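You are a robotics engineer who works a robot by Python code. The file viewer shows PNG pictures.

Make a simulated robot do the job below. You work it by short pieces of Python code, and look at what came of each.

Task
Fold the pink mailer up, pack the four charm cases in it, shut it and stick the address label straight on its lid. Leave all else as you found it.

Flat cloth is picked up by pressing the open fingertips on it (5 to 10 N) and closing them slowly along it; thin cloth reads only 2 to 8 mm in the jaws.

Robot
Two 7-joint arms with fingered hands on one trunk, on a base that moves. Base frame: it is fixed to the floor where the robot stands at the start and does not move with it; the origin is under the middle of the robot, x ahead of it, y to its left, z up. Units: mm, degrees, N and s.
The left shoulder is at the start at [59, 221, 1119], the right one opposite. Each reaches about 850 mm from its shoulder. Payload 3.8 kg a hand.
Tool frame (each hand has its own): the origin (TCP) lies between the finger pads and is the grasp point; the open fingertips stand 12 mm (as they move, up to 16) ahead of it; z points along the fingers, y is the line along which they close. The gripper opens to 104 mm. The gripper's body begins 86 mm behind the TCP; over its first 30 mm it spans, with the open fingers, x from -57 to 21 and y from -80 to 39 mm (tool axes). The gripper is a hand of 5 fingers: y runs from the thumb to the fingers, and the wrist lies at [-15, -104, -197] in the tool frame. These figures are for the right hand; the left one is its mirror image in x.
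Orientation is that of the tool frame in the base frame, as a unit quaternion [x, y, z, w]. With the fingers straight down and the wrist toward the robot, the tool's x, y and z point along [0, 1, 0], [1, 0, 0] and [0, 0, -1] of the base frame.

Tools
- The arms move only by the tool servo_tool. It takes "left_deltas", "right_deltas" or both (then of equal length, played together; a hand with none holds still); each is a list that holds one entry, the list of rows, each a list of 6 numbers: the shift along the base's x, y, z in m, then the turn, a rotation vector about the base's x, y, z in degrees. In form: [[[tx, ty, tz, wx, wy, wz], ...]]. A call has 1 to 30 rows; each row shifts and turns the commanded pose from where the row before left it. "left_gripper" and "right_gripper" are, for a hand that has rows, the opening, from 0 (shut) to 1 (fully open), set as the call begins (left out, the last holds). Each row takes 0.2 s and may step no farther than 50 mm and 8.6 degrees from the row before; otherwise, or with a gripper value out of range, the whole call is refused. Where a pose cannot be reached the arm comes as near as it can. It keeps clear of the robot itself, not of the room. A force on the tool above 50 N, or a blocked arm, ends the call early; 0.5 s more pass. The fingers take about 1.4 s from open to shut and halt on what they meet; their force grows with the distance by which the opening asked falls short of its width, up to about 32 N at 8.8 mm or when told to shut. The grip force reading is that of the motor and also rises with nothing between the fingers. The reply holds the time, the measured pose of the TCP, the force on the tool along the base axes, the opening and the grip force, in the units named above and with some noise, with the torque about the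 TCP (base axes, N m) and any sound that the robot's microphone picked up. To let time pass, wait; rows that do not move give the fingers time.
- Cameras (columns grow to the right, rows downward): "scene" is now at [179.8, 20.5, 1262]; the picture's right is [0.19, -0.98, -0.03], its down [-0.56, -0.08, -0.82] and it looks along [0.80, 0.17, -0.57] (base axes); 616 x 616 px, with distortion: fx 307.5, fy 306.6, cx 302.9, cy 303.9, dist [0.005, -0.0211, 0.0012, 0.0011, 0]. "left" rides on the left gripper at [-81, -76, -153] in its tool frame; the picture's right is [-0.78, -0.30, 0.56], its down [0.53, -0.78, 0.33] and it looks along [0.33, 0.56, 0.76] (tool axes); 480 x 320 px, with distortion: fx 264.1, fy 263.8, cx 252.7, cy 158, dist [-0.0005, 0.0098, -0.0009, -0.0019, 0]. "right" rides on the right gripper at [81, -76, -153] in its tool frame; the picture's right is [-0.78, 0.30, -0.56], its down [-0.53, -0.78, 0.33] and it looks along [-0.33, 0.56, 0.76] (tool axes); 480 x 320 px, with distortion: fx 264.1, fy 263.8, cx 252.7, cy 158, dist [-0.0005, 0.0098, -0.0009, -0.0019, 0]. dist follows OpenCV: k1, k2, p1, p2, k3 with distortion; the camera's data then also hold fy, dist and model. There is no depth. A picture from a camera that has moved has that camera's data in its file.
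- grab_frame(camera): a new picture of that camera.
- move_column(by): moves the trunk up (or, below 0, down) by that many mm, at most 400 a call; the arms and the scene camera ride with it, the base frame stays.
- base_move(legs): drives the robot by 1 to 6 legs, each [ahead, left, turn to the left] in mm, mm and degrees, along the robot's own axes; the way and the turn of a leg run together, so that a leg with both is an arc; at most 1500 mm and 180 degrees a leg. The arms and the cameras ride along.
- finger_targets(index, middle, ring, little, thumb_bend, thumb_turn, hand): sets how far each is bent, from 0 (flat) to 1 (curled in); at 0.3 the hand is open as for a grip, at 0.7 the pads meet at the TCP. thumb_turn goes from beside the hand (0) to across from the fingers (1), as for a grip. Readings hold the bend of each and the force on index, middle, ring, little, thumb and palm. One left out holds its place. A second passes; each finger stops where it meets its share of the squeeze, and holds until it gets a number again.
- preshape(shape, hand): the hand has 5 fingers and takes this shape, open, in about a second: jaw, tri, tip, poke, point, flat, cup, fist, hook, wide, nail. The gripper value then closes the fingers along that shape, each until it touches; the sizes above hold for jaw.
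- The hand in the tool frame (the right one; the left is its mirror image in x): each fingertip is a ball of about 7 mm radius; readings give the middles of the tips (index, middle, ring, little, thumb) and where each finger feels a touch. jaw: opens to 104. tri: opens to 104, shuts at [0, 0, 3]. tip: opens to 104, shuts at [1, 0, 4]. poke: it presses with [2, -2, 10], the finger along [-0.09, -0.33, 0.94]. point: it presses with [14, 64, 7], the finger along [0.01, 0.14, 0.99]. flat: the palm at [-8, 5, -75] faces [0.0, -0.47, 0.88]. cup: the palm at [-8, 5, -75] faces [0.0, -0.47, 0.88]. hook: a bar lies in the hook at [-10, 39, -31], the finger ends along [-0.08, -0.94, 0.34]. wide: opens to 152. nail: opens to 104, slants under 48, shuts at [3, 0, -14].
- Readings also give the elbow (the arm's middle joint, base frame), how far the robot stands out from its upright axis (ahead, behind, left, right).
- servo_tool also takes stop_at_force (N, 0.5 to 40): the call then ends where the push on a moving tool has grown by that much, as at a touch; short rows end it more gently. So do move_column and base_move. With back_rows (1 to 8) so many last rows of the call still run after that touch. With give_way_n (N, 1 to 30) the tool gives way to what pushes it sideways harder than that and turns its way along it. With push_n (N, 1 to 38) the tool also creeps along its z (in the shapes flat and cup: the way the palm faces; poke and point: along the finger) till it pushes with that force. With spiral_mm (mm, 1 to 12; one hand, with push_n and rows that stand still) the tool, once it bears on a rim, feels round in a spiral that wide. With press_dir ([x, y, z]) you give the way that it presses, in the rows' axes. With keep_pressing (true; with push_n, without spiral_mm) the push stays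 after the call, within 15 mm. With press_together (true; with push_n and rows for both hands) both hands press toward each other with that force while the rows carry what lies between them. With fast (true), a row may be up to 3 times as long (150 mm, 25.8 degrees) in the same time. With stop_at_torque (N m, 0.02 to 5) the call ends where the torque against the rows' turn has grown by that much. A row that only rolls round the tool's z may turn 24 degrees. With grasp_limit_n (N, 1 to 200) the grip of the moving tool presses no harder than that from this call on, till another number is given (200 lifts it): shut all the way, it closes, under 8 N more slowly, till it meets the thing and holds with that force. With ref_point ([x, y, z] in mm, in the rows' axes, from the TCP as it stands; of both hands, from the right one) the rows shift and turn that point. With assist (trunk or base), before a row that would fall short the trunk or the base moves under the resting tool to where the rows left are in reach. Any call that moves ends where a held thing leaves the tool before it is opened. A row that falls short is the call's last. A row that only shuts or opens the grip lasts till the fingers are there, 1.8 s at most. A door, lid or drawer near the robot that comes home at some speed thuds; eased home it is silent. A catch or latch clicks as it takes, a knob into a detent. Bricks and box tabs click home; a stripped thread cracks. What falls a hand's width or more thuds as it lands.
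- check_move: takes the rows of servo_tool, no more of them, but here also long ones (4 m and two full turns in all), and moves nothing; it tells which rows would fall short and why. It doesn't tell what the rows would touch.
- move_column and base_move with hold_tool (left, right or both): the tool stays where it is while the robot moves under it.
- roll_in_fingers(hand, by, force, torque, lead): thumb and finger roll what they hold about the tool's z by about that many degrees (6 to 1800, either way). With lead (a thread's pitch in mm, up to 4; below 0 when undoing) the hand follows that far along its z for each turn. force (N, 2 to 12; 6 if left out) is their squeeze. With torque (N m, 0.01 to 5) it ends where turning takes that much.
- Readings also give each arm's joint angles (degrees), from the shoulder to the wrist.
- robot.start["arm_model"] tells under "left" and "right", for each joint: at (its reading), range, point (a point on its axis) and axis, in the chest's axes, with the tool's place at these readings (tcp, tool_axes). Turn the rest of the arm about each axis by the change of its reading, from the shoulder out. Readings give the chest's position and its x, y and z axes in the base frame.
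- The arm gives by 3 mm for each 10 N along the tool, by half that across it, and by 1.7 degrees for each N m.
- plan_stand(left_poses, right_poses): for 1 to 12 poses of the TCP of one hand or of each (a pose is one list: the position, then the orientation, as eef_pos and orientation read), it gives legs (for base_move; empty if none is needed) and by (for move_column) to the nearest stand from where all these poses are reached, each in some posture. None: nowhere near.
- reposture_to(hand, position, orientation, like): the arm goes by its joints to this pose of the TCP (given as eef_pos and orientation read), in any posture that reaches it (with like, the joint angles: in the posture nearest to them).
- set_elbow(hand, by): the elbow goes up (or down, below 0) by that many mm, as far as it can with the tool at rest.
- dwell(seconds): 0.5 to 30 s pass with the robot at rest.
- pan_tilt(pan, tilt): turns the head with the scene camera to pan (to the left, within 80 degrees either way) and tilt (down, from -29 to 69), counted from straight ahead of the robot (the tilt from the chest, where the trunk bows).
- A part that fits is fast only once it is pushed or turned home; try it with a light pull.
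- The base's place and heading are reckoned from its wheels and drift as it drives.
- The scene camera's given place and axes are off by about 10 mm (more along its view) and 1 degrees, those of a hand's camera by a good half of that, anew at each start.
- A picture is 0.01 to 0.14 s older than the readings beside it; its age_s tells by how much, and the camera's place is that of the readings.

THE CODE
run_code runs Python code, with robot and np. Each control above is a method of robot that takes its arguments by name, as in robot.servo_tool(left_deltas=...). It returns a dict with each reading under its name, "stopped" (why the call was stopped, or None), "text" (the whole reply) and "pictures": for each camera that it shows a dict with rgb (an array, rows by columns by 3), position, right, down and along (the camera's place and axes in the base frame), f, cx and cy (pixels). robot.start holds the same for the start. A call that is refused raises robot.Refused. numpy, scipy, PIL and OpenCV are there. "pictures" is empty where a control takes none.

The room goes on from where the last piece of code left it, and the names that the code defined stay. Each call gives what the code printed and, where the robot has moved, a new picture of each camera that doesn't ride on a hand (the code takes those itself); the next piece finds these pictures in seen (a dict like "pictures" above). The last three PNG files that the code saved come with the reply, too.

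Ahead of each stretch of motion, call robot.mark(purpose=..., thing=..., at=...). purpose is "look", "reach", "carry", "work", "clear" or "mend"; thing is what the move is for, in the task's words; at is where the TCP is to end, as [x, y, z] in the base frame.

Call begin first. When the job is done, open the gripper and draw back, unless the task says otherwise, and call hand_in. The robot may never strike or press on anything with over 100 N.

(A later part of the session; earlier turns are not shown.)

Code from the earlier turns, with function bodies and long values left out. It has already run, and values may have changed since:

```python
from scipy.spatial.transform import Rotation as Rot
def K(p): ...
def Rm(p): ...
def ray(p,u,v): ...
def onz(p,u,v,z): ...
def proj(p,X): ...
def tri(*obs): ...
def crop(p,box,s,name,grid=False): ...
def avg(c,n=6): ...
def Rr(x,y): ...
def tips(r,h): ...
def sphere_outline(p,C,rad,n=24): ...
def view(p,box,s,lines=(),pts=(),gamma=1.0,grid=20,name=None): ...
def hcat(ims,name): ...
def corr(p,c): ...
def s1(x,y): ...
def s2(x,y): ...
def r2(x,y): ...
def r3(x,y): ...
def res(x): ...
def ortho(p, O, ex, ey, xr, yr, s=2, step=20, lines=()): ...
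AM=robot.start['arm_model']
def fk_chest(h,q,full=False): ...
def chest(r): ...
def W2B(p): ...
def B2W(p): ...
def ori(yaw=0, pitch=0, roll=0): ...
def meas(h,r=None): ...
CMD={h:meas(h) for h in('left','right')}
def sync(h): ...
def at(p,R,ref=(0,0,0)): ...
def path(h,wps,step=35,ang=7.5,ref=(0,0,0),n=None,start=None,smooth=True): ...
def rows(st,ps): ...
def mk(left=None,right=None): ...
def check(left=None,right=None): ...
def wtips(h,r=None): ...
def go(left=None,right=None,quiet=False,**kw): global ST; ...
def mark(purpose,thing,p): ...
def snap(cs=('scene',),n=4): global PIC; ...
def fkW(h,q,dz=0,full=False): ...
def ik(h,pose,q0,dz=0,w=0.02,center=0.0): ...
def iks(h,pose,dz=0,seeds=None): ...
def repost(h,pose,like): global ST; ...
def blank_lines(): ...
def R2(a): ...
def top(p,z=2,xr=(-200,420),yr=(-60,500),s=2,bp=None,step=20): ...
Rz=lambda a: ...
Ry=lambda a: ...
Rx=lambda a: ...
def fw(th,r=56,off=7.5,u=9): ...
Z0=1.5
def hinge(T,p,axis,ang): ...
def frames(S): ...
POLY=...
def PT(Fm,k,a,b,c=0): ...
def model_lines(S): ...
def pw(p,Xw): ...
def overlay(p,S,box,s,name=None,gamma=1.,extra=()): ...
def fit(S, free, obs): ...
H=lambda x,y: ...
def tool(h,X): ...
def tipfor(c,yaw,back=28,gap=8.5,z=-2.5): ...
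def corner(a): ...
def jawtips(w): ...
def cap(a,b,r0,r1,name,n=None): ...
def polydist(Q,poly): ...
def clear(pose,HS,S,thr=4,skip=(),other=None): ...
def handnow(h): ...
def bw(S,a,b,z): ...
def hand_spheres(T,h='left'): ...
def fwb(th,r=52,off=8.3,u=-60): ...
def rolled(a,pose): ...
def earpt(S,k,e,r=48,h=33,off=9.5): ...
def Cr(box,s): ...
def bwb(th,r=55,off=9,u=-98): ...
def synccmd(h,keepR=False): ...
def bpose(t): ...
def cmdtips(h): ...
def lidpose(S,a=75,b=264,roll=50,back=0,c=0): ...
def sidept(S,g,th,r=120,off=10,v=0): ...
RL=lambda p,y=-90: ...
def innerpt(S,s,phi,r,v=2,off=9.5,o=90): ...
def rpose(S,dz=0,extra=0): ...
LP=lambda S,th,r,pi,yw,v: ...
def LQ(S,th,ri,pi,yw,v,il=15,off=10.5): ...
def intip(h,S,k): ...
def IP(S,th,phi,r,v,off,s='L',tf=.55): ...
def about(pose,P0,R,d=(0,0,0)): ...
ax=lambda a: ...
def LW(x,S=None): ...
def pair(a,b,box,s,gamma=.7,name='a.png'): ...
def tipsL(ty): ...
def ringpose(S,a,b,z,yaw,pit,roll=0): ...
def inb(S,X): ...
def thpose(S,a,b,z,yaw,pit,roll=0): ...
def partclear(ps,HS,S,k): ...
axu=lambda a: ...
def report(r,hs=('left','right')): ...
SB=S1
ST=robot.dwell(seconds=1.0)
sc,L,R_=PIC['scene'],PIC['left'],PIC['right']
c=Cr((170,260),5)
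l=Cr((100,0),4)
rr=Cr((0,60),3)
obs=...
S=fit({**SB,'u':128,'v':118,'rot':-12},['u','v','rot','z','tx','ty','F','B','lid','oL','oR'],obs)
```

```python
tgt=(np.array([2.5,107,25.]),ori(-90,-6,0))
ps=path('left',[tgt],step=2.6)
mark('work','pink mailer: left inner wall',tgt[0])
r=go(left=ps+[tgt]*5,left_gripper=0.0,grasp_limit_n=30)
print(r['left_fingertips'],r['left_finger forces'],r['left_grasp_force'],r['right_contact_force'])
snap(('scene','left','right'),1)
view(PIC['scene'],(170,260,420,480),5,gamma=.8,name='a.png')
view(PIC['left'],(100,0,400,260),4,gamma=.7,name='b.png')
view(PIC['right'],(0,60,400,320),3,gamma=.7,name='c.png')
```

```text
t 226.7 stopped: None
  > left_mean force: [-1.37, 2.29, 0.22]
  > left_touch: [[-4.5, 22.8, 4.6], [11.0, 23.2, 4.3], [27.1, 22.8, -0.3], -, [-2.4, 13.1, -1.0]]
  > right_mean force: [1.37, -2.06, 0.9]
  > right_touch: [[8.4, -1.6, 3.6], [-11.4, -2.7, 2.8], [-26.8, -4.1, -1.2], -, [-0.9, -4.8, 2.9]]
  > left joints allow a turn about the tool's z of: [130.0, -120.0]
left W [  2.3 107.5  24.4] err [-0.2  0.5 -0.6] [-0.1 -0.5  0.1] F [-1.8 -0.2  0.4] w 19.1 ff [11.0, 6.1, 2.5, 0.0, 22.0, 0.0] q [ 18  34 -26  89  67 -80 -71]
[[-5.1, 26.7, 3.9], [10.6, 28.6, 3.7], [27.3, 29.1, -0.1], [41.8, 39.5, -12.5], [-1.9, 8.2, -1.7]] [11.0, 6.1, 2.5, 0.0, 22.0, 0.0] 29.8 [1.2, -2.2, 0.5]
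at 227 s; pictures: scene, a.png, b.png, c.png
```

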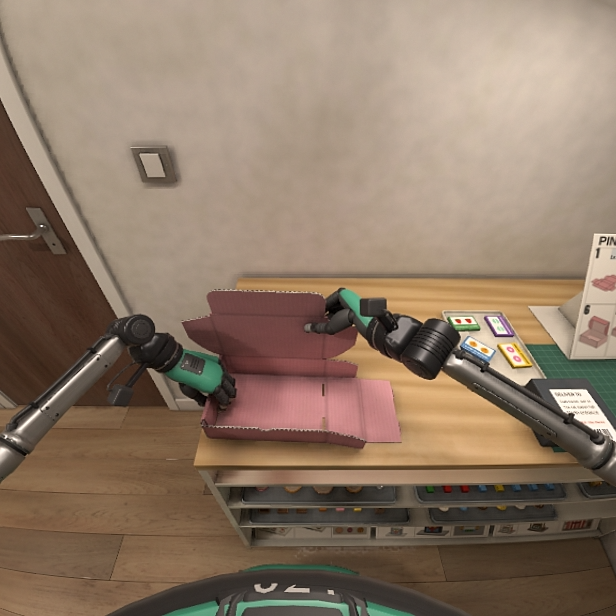

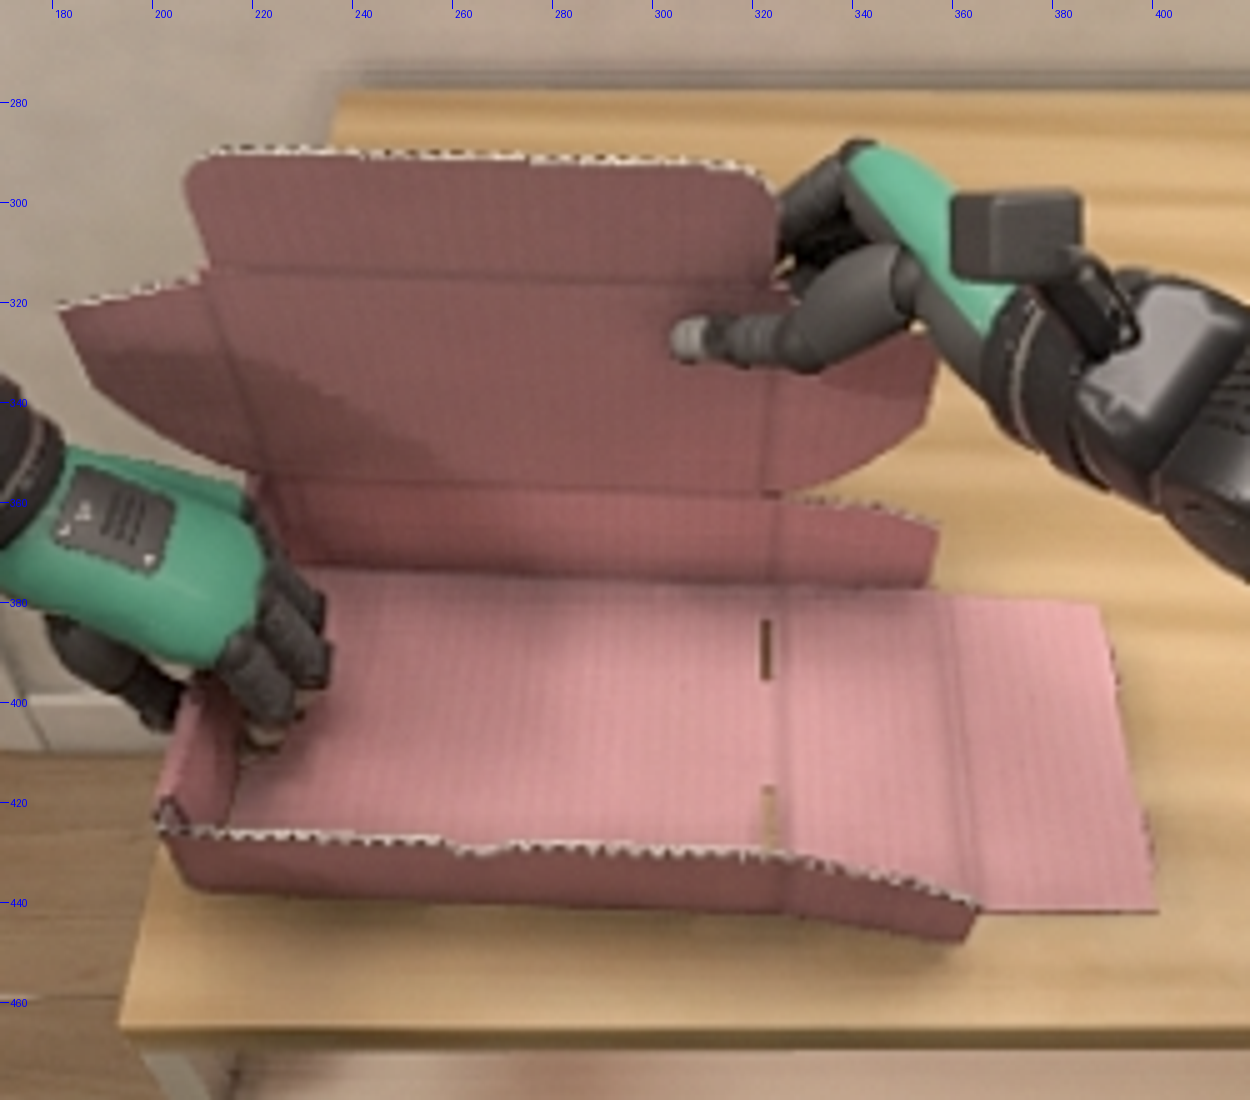

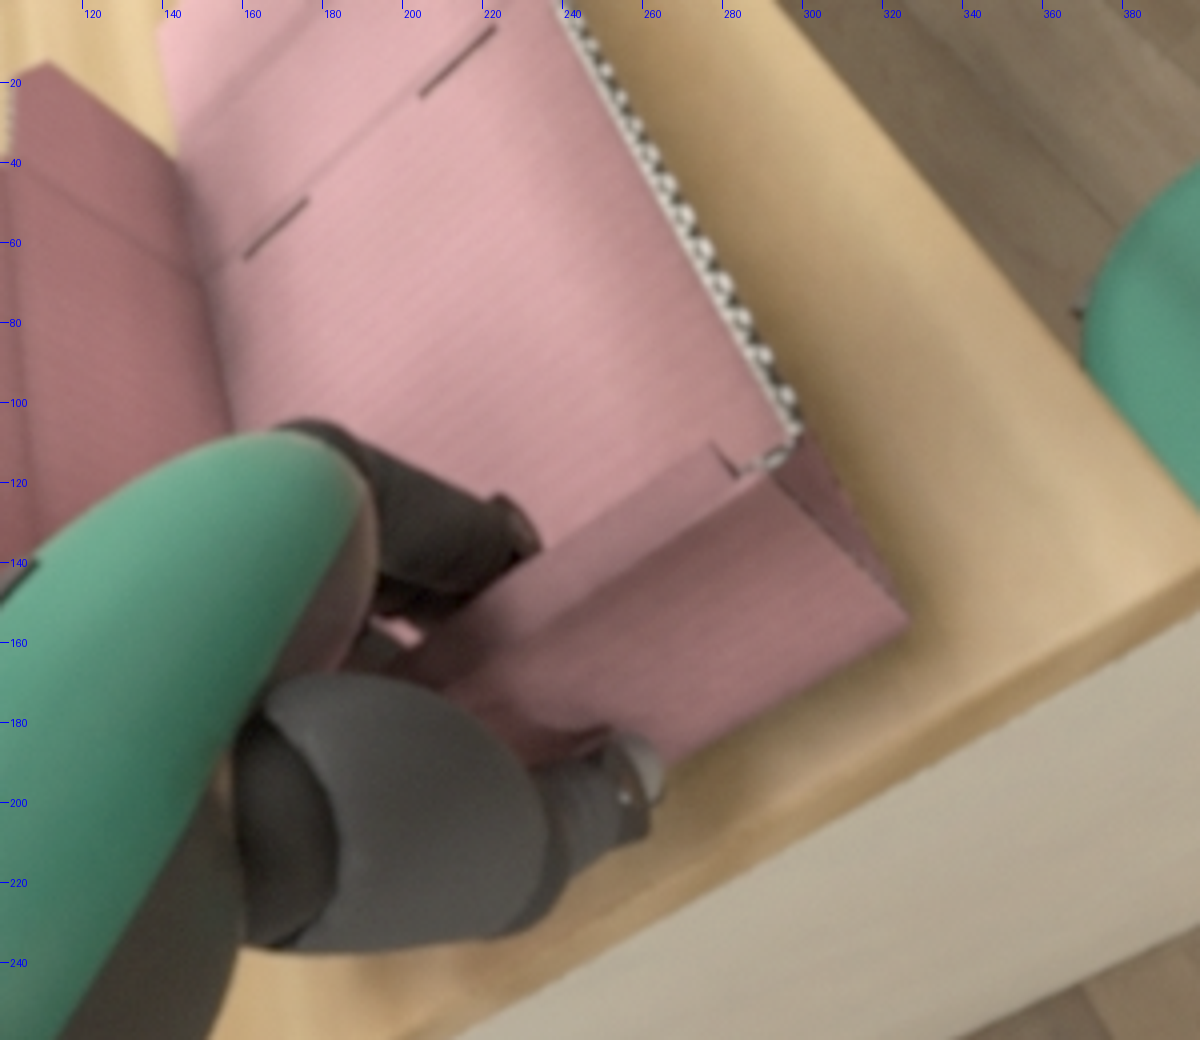

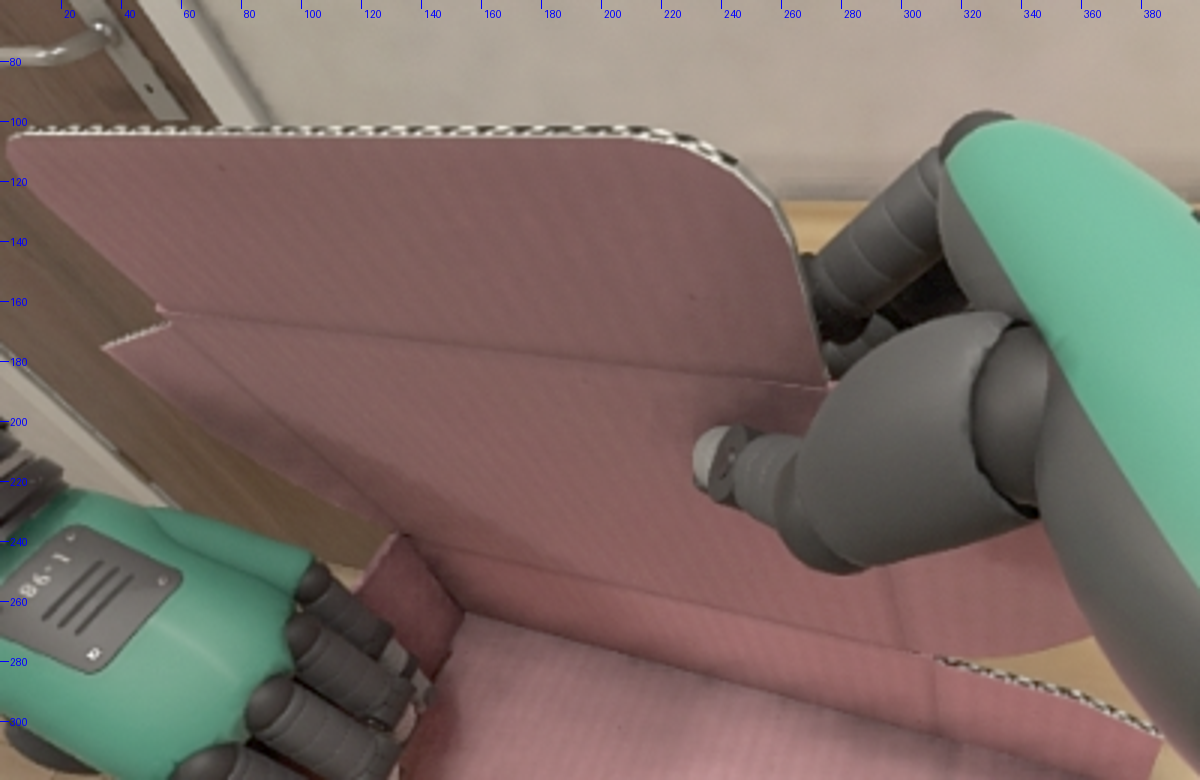

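```python
snap(('scene','left','right'),4)
sc,L,R_=PIC['scene'],PIC['left'],PIC['right']
obs=[(sc,'floor',109,55,*c(765,620)),(sc,'floor',109,24,*c(766,680)),(sc,'floor',109,-24,*c(768,787)),
(sc,'iR',257.5,68,*c(1099,606)),(sc,'iR',257.5,-68,*c(1158,911)),
(sc,'lid',-104,285,*c(204,269)),(sc,'dL',-163,258,*c(58,305)),
(sc,'F',-112.5,-142.5,*c(160,828)),(sc,'F',112.5,-142.5,*c(790,857)),(sc,'B',112.5,141.5,*c(778,494)),
(L,'floor',109,55,*l(244,259)),(L,'floor',109,24,*l(308,199)),(L,'floor',109,-24,*l(420,98)),(L,'floor',109,-55,*l(496,28)),(L,'floor',-115.5,-75,*l(910,618)),(L,'F',-112.5,-142.5,*l(796,432)),(L,'oL',-185,-75,*l(769,477)),
(R_,'lid',-104,285,*rr(156,307)),(R_,'lid',104,285,*rr(830,384)),(R_,'dL',-163,258,*rr(103,347)),(R_,'B',112.5,141.5,*rr(925,653)),(R_,'floor',-108,73,*rr(464,611))]
S=fit({**S,'u':134,'v':120,'rot':0},['u','v','rot','z','tx','ty','F','B','lid','oL','oR'],obs)
S['tL']=65;S['iL']=115
overlay(L,S,(240,80,340,180),11,'a.png',.7)
view(L,(240,80,340,180),11,gamma=.7,name='b.png')
view(R_,(100,210,190,310),11,gamma=.6,name='c.png')
print(inb(S,wtips('left')).round(1), inb(S,meas('right')[0]).round(1))
```

```text
rms 1.49 {'u': 131.5, 'v': 121.1, 'rot': -1.8, 'z': 3.0, 'tx': 1.0, 'ty': 0.0, 'F': 83.5, 'B': 91.0, 'lid': 4.4, 'oL': 89.8, 'oR': -1.0}
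[[-102.4  -21.7   13.8]
 [-101.    -6.    13.5]
 [-100.7   10.8   16.9]
 [ -89.6   25.9   28. ]
 [-120.4  -19.    21.1]] [[ 77.6  65.1 188.9]]
at 227 s; pictures: a.png, b.png, c.png
```

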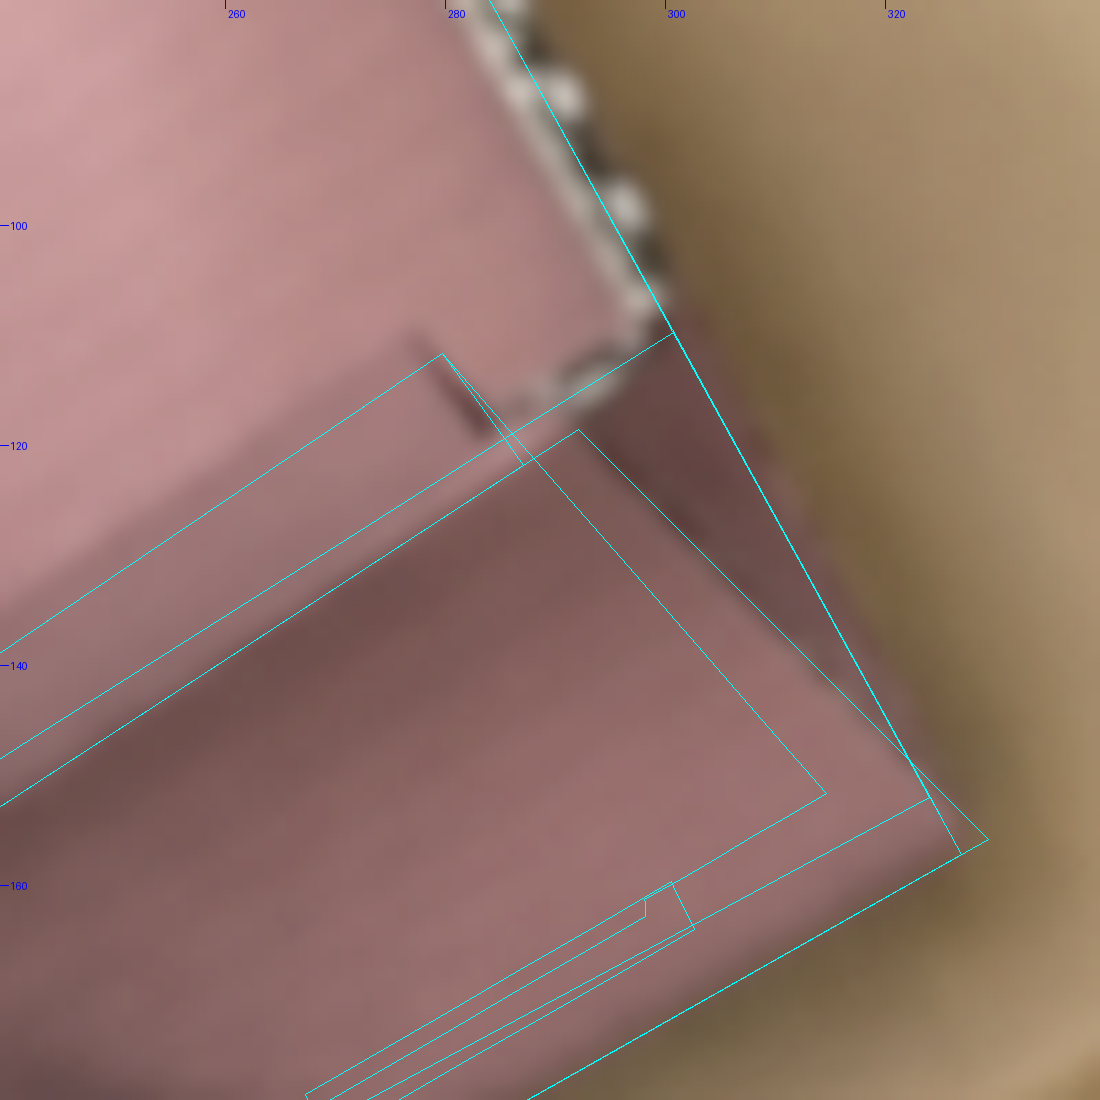

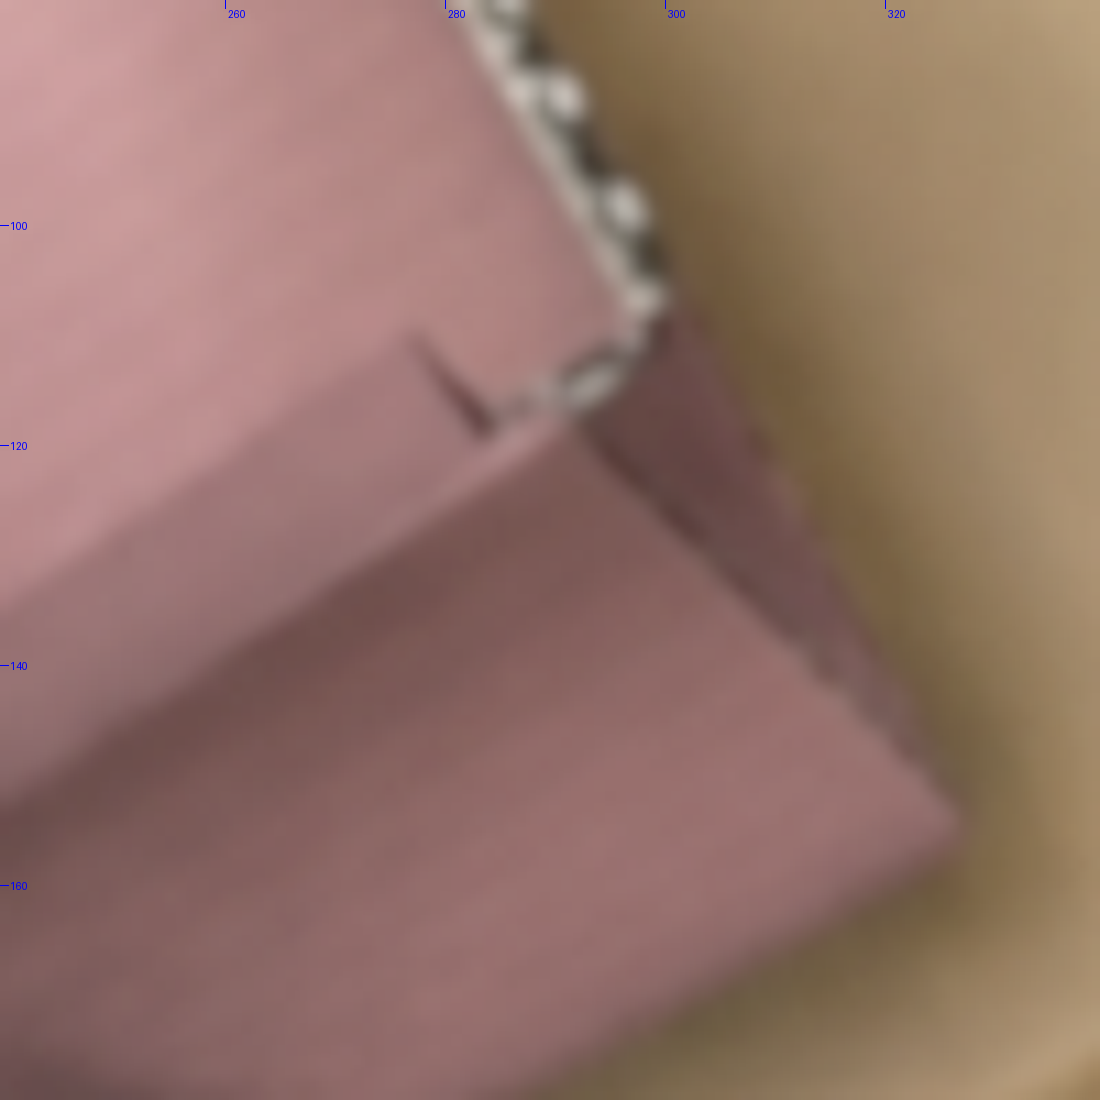

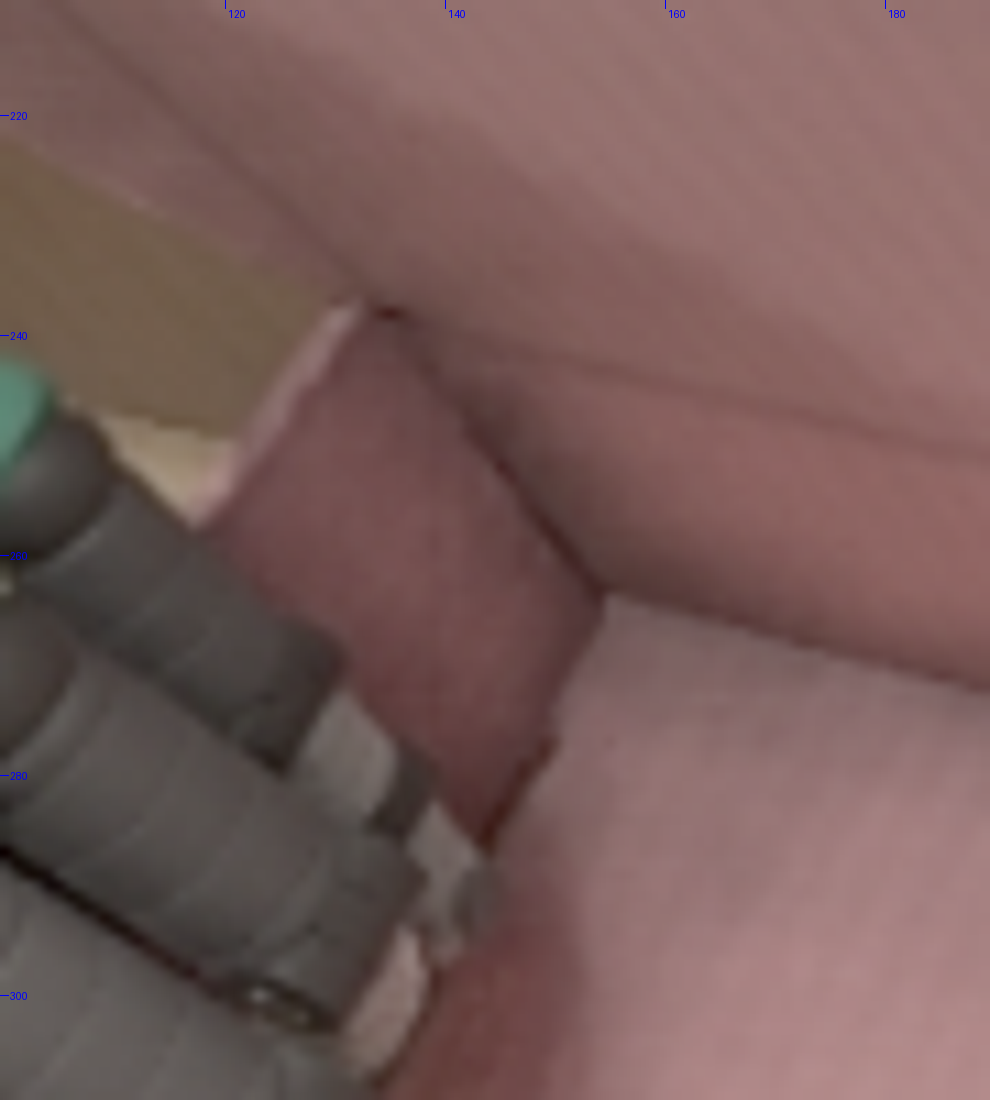

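```python
SB=dict(S);S0={**SB,'z':0,'tx':0,'F':90,'tL':75,'iL':105}
HL=handnow('left');pL=(meas('left')[0]+[0,0,-3],meas('left')[1])
def rtips(w): return jawtips(w)*[-1,1,1]
res=[]
for w in (16,22,30):
  HS=hand_spheres(jawtips(w),'right');T=rtips(w)
  for yaw in (-10,0,10,20,30):
    for pit in (25,35,45):
      for roll in (0,10,20):
        R=ori(yaw+S0['rot'],pit,roll)
        # index tip over the strip; thumb on the wall
        d=inb(S0,bw(S0,0,0,Z0)+R@(T[4]-T[0]))[0]
        bi=-81-d[1]
        P=at(bw(S0,-110,bi,78+Z0),R,T[0])
        cl=clear(P,HS,S0,thr=3,other=(pL,HL))
        res.append((w,yaw,pit,roll,round(bi,1),inb(S0,P[0]+R@T[4])[0].round(),cl))
for x in res:
    o=x[-1].get('other',(0,0,15))[2]
    if o>6 and x[4]>-62: print(x)
```

```text
(16, -10, 35, 20, np.float64(-55.5), array([-115.,  -81.,   60.]), {'F': ('littletip', -3.9), 'eFL': ('thumbtip', -0.1), 'oL': ('thumbtip', -2.3), 'tL': ('indextip', -1.1), 'iL': ('indextip', -1.1), 'other': ('index', 'palm', 6.6)})
(16, -10, 45, 0, np.float64(-57.7), array([-108.,  -81.,   57.]), {'F': ('thumbtip', -0.4), 'eFL': ('thumbtip', 0.8), 'oL': ('thumbtip', 1.3), 'tL': ('indextip', -1.1), 'iL': ('indextip', -1.1), 'other': ('middle', 'palm', 10.1)})
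(16, -10, 45, 10, np.float64(-58.3), array([-112.,  -81.,   56.]), {'F': ('thumbtip', -0.4), 'eFL': ('thumbtip', -0.4), 'oL': ('thumbtip', -1.2), 'tL': ('indextip', -1.1), 'iL': ('indextip', -1.1), 'other': ('middle', 'palm', 12.3)})
(16, -10, 45, 20, np.float64(-59.0), array([-116.,  -81.,   56.]), {'F': ('ringtip', -1.9), 'eFL': ('thumbtip', 0.2), 'oL': ('thumbtip', -2.4), 'tL': ('indextip', -1.1), 'iL': ('indextip', -1.1), 'other': ('index', 'palm', 13.3)})
(16, 0, 45, 0, np.float64(-58.4), array([-104.,  -81.,   57.]), {'F': ('thumbtip', -0.4), 'oL': ('indextip', 2.3), 'tL': ('indextip', -1.1), 'iL': ('indextip', -1.1), 'other': ('middle', 'palm', 8.0)})
(16, 0, 45, 10, np.float64(-58.4), array([-108.,  -81.,   56.]), {'F': ('thumbtip', -0.4), 'eFL': ('thumbtip', 0.9), 'oL': ('thumbtip', 1.5), 'tL': ('indextip', -1.1), 'iL': ('indextip', -1.1), 'other': ('middle', 'palm', 9.0)})
(16, 0, 45, 20, np.float64(-58.4), array([-112.,  -81.,   56.]), {'F': ('littletip', -3.8), 'eFL': ('thumbtip', -0.4), 'oL': ('thumbtip', -1.2), 'tL': ('indextip', -1.1), 'iL': ('indextip', -1.1), 'other': ('middletip', 'palm', 10.5)})
(16, 10, 45, 0, np.float64(-59.8), array([-100.,  -81.,   57.]), {'F': ('thumbtip', -0.4), 'oL': ('indextip', 2.3), 'tL': ('indextip', -1.1), 'iL': ('indextip', -1.1), 'other': ('middle', 'palm', 6.4)})
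(16, 10, 45, 10, np.float64(-59.1), array([-104.,  -81.,   56.]), {'F': ('thumbtip', -0.4), 'oL': ('indextip', 2.3), 'tL': ('indextip', -1.1), 'iL': ('indextip', -1.1), 'other': ('middle', 'palm', 6.2)})
(16, 10, 45, 20, np.float64(-58.4), array([-108.,  -81.,   56.]), {'F': ('thumbtip', -0.4), 'eFL': ('thumbtip', 0.9), 'oL': ('thumbtip', 1.6), 'tL': ('indextip', -1.1), 'iL': ('indextip', -1.1), 'other': ('middle', 'palm', 6.8)})
(22, -10, 45, 0, np.float64(-53.5), array([-109.,  -81.,   53.]), {'F': ('thumbtip', -0.4), 'eFL': ('thumbtip', 0.4), 'oL': ('thumbtip', 0.7), 'tL': ('indextip', -1.1), 'iL': ('indextip', -1.1), 'other': ('middle', 'palm', 6.5)})
(22, -10, 45, 10, np.float64(-54.3), array([-113.,  -81.,   52.]), {'F': ('thumbtip', -0.4), 'eFL': ('thumbtip', -0.4), 'oL': ('thumbtip', -1.9), 'tL': ('indextip', -1.1), 'iL': ('indextip', -1.1), 'other': ('index', 'palm', 8.8)})
(22, -10, 45, 20, np.float64(-55.1), array([-118.,  -81.,   52.]), {'F': ('littletip', -4.9), 'eFL': ('thumbtip', 1.1), 'oL': ('thumbtip', -2.1), 'tL': ('indextip', -1.1), 'iL': ('indextip', -1.1), 'other': ('index', 'palm', 9.8)})
(22, 0, 45, 20, np.float64(-54.1), array([-113.,  -81.,   52.]), {'F': ('thumbtip', -0.4), 'eFL': ('thumbtip', -0.4), 'oL': ('thumbtip', -1.9), 'tL': ('indextip', -1.1), 'iL': ('indextip', -1.1), 'other': ('middle', 'palm', 7.1)})
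at 227 s; pictures: none, as the robot has not moved
```

```python
print(AM['right']['range'])
w=16;HS=hand_spheres(jawtips(w),'right');T=rtips(w);q0=np.array(ST['right_joint angles'])
def cornerpose(yaw,pit,roll,bth,z,a=-109.5):
    R=ori(yaw+S0['rot'],pit,roll);d=inb(S0,bw(S0,0,0,Z0)+R@(T[4]-T[0]))[0]
    return at(bw(S0,a,bth-d[1],z+Z0),R,T[0])
for yaw,pit,roll in[(0,45,5),(5,45,8),(10,45,10),(15,45,12),(10,50,10),(20,50,12),(20,55,12)]:
    P=cornerpose(yaw,pit,roll,-81,78);q,e=ik('right',P,[7,15,-70,103,-52,-46,78])
    print(yaw,pit,roll,inb(S0,P[0]+T@P[1].T).round()[[0,4]].tolist(),q.round(),round(e,1),clear(P,HS,S0,thr=3,other=(pL,HL),skip=('tL','iL','oL')))
```

```text
[[-66.0, 170.0], [-23.0, 147.0], [-147.0, 147.0], [2.0, 144.0], [-164.0, 164.0], [-115.0, 115.0], [-172.0, 172.0]]
0 45 5 [[-110.0, -58.0, 78.0], [-105.0, -81.0, 56.0]] [  8.  -6. -76.  77. -78. -75.  99.] 0.0 {'F': ('thumbtip', -0.4), 'eFL': ('thumbtip', 2.3), 'other': ('middle', 'palm', 8.6)}
5 45 8 [[-110.0, -59.0, 78.0], [-105.0, -81.0, 56.0]] [  7.  -2. -75.  81. -77. -70. 100.] 0.0 {'F': ('thumbtip', -0.4), 'eFL': ('thumbtip', 2.9), 'other': ('middle', 'palm', 7.6)}
10 45 10 [[-110.0, -59.0, 78.0], [-103.0, -81.0, 56.0]] [  8.   2. -75.  85. -76. -64. 102.] 0.0 {'F': ('thumbtip', -0.4), 'other': ('middle', 'palm', 6.4)}
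15 45 12 [[-110.0, -60.0, 78.0], [-102.0, -81.0, 56.0]] [  8.   6. -75.  89. -75. -58. 103.] 0.0 {'F': ('thumbtip', -0.4), 'other': ('middle', 'palm', 5.2)}
10 50 10 [[-110.0, -61.0, 78.0], [-104.0, -81.0, 54.0]] [  9.   1. -78.  81. -81. -68. 108.] 0.0 {'F': ('thumbtip', -0.4), 'other': ('middle', 'palm', 9.9)}
20 50 12 [[-110.0, -62.0, 78.0], [-101.0, -81.0, 54.0]] [ 11.   9. -78.  87. -80. -57. 111.] 0.0 {'F': ('thumbtip', -0.4), 'other': ('middle', 'palm', 7.5)}
20 55 12 [[-110.0, -64.0, 78.0], [-102.0, -81.0, 52.0]] [ 13.   8. -82.  82. -86. -62. 118.] 0.0 {'F': ('thumbtip', -0.4), 'other': ('middle', 'palm', 11.0)}
at 227 s; pictures: none, as the robot has not moved
```

```python
synccmd('right')
p0,R0=CMD['right']
w=17;HS=hand_spheres(jawtips(w),'right');T=rtips(w)
Pc=cornerpose(10,47,10,-100,87)
from scipy.spatial.transform import Slerp
def mixR(A,B,t): return Slerp([0,1],Rot.from_matrix(np.array([A,B])))([t]).as_matrix()[0]
wps=[(p0-40*R0[:,2],R0),(p0-78*R0[:,2]+[0,-4,0],R0),(np.array([262,95,228.]),mixR(R0,Pc[1],.2)),(np.array([130,30,150.]),mixR(R0,Pc[1],.7)),(Pc[0]+[22,-8,14],Pc[1]),Pc]
psR=path('right',wps,step=[20,28,40,42,35,14])
print(len(psR));q=np.array(ST['right_joint angles'])
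for p in psR:
    q,e=ik('right',p,q)
    print(p[0].round(),q.round(),round(e,1),clear(p,HS,SB,thr=5,other=(pL,HL)))
check(right=psR)
```

```text
right cmd-meas [-1.  -1.7 -0.5] resid 1.0
14
[224. 177. 205.] [ 24.  47. -46. 116.  29. -30.  77.] 0.0 {}
[240. 172. 219.] [ 24.  51. -45. 118.  32. -29.  77.] 0.0 {}
[265. 166. 239.] [ 24.  58. -43. 122.  37. -28.  77.] 0.0 {}
[268. 145. 240.] [ 17.  60. -38. 127.  28. -30.  82.] 0.0 {}
[263. 100. 230.] [  2.  59. -32. 137.  10. -34.  88.] 0.0 {}
[248.  75. 216.] [ -5.  52. -33. 140.  -6. -39.  87.] 0.0 {}
[214.  55. 197.] [ -9.  42. -41. 139. -24. -44.  84.] 0.0 {}
[173.  39. 175.] [-11.  31. -49. 134. -43. -46.  83.] 0.0 {}
[135.  31. 153.] [-11.  23. -56. 125. -59. -48.  86.] 0.0 {}
[103.  28. 132.] [-10.  16. -60. 116. -71. -50.  90.] 0.0 {}
[ 72.  26. 109.] [ -8.  10. -64. 105. -80. -54.  95.] 0.0 {}
[48. 26. 93.] [ -5.   4. -67.  95. -88. -58.  98.] 0.0 {}
[34. 28. 84.] [ -4.   1. -68.  90. -89. -58. 100.] 0.0 {}
[26. 34. 79.] [ -3.  -0. -68.  87. -89. -58. 101.] 0.0 {}
CHECK every row is in reach
right fingertips at the last pose, as now bent (base frame): [[458.0, 576.0, 929.0], [463.0, 557.0, 927.0], [465.0, 541.0, 926.0], [461.0, 523.0, 933.0], [452.0, 566.0, 920.0]]
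at 227 s; pictures: scene
```

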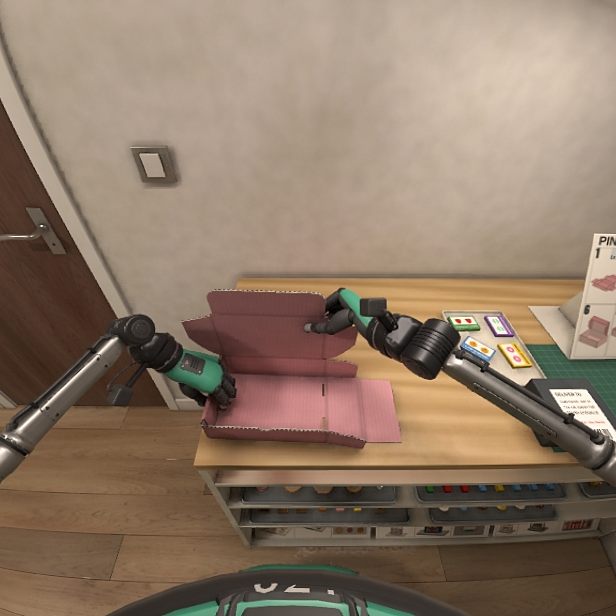

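```python
pl,Rl=CMD['left']
psR2=[CMD['right']]*2+psR
psL=[(pl+[0,0,-3.*min(1,max(0,(i-3)/5))],Rl) for i in range(len(psR2))]
mark('reach','pink mailer: front-left corner',Pc[0])
r=go(left=psL,right=psR2,right_gripper=0.115,grasp_limit_n=15)
print(r['right_fingertips'],r['left_fingertips'])
snap(('scene','left','right'),2)
view(PIC['scene'],(140,260,420,520),4,gamma=.8,name='a.png')
view(PIC['left'],(100,0,480,260),3,gamma=.7,name='b.png')
view(PIC['right'],(0,0,480,320),2,gamma=.7,name='c.png')
```

```text
t 231.2 stopped: None
  > left_touch: [[-5.5, 20.9, 5.2], [12.0, 21.5, 2.7], [28.3, 22.8, 1.0], -, [-0.4, 12.3, 0.6]]
  > left joints allow a turn about the tool's z of: [130.0, -100.0]
  > right joints allow a turn about the tool's z of: [0.0, -240.0]
left W [  3.9 107.   25.1] err [1.4 0.  3.1] [-0.1 -0.7  0.2] F [-0.6  0.3  4.2] w 11.8 ff [5.8, 4.1, 1.5, 0.0, 11.8, 0.0] q [ 17  34 -26  89  68 -80 -71]
right W [25.6 32.3 78.9] err [-0.3 -1.5 -0.1] [-0.1 -0.  -0. ] F [ 0.3 -0.3  0. ] w 17.7 ff [0.1, 0.1, 0.1, 0.0, 0.1, 0.1] q [  2   1 -73  87 -83 -63 102]
[[6.2, 15.2, 3.9], [-11.0, 15.7, 4.6], [-27.3, 16.0, 0.4], [-43.6, 18.3, -12.0], [-1.2, -17.0, 2.8]] [[-5.3, 26.7, 3.6], [10.8, 27.2, 3.5], [26.5, 28.7, -0.1], [42.0, 42.4, -12.1], [-0.3, 6.9, 1.3]]
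at 231 s; pictures: scene, a.png, b.png, c.png
```

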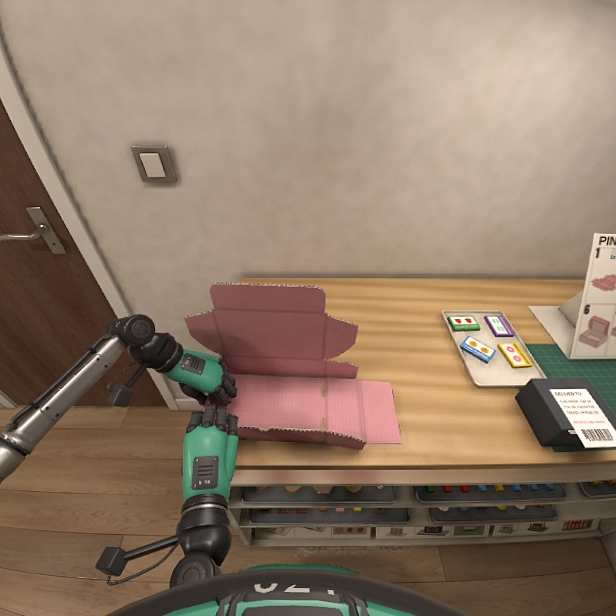

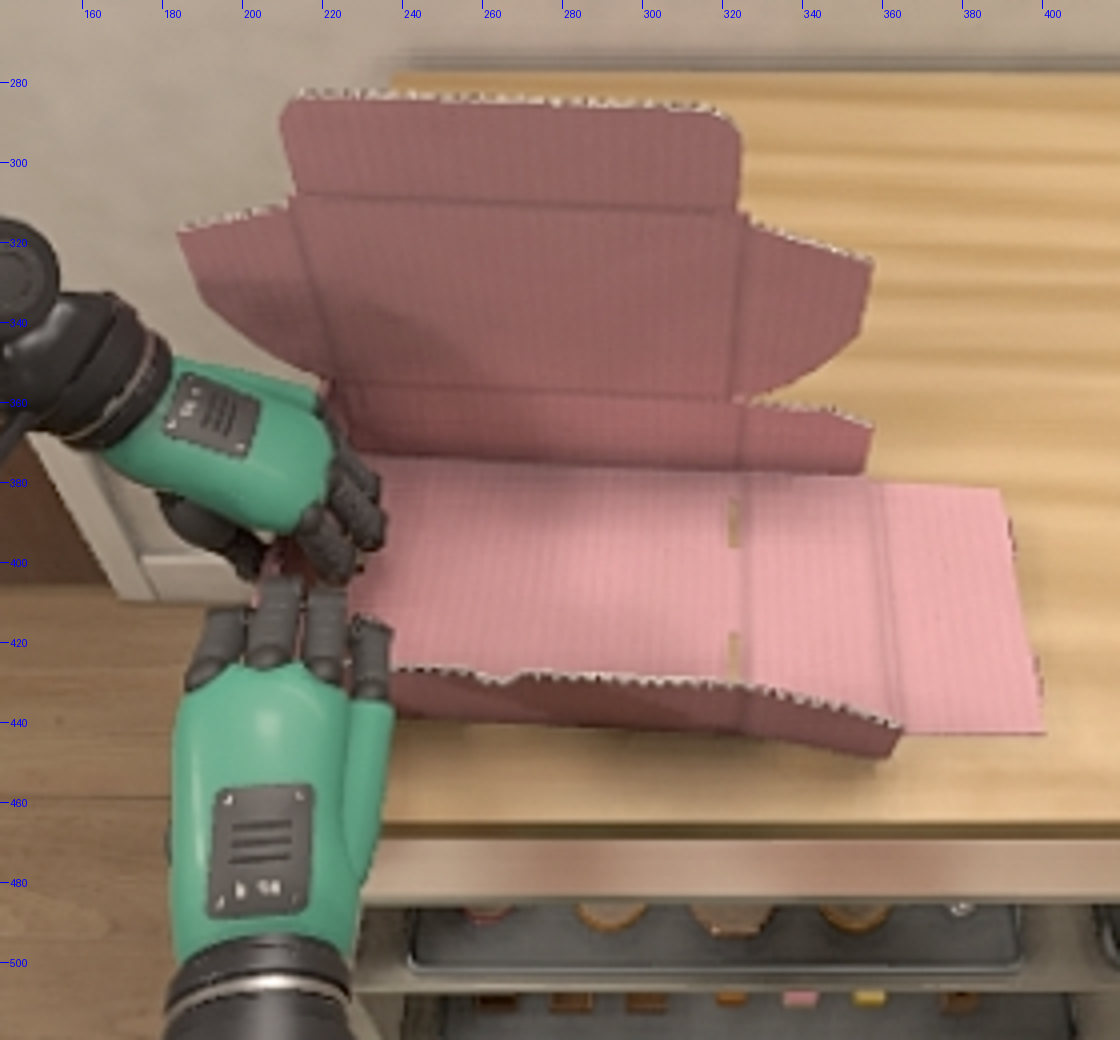

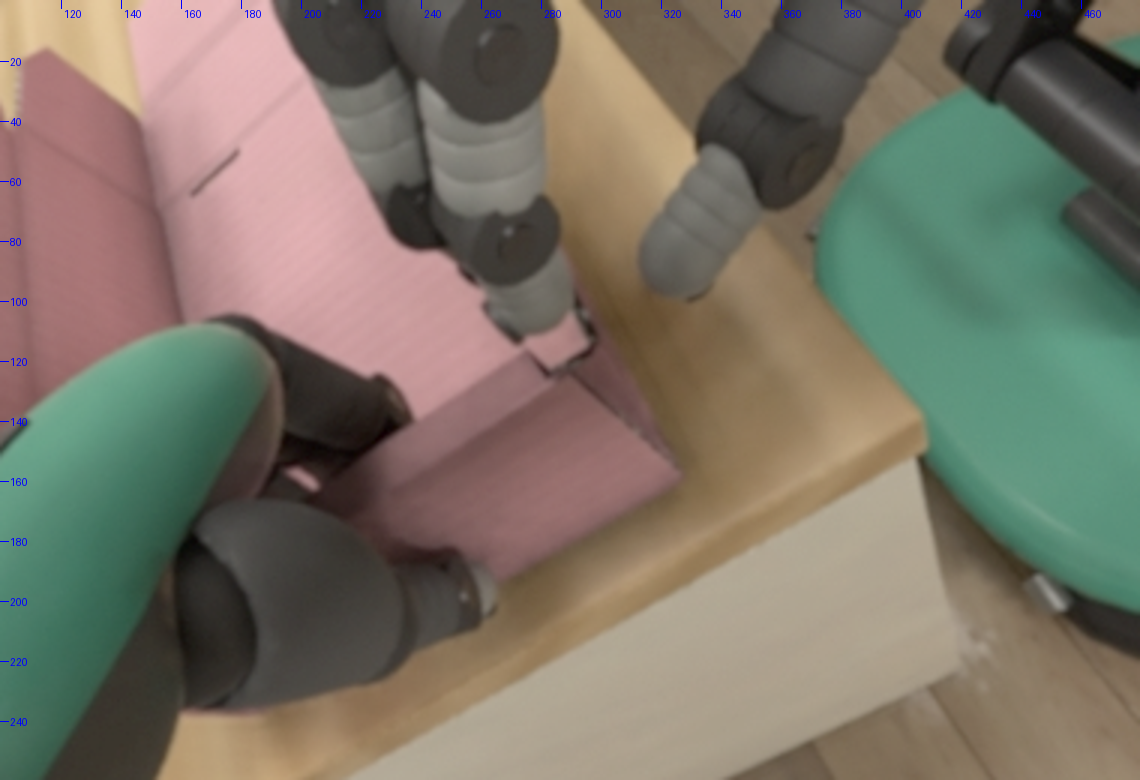

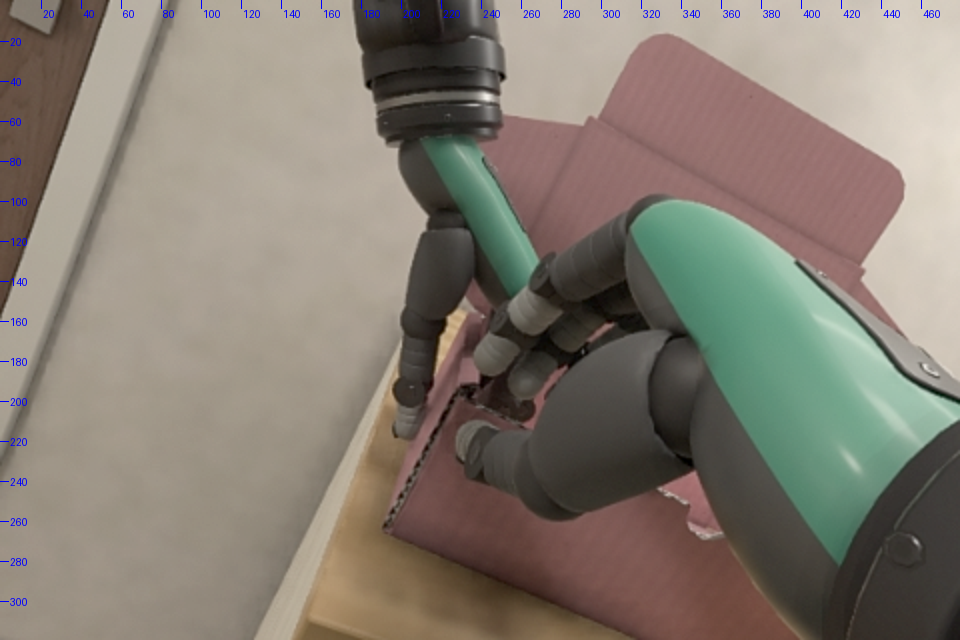

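```python
snap(('scene','left','right'),4)
sc,L,R_=PIC['scene'],PIC['left'],PIC['right']
tp=wtips('right')
view(L,(240,60,350,170),10,pts=pw(L,tp),gamma=.7,name='a.png')
view(R_,(180,145,290,275),9,pts=pw(R_,np.r_[tp,wtips('left')]),gamma=.7,name='b.png')
print(tp.round(1))
```

```text
[[19.1 44.8 88.3]
 [35.8 48.  85.2]
 [52.6 47.5 85.4]
 [71.3 42.6 92.5]
 [25.7 22.6 64.6]]
at 231 s; pictures: a.png, b.png
```

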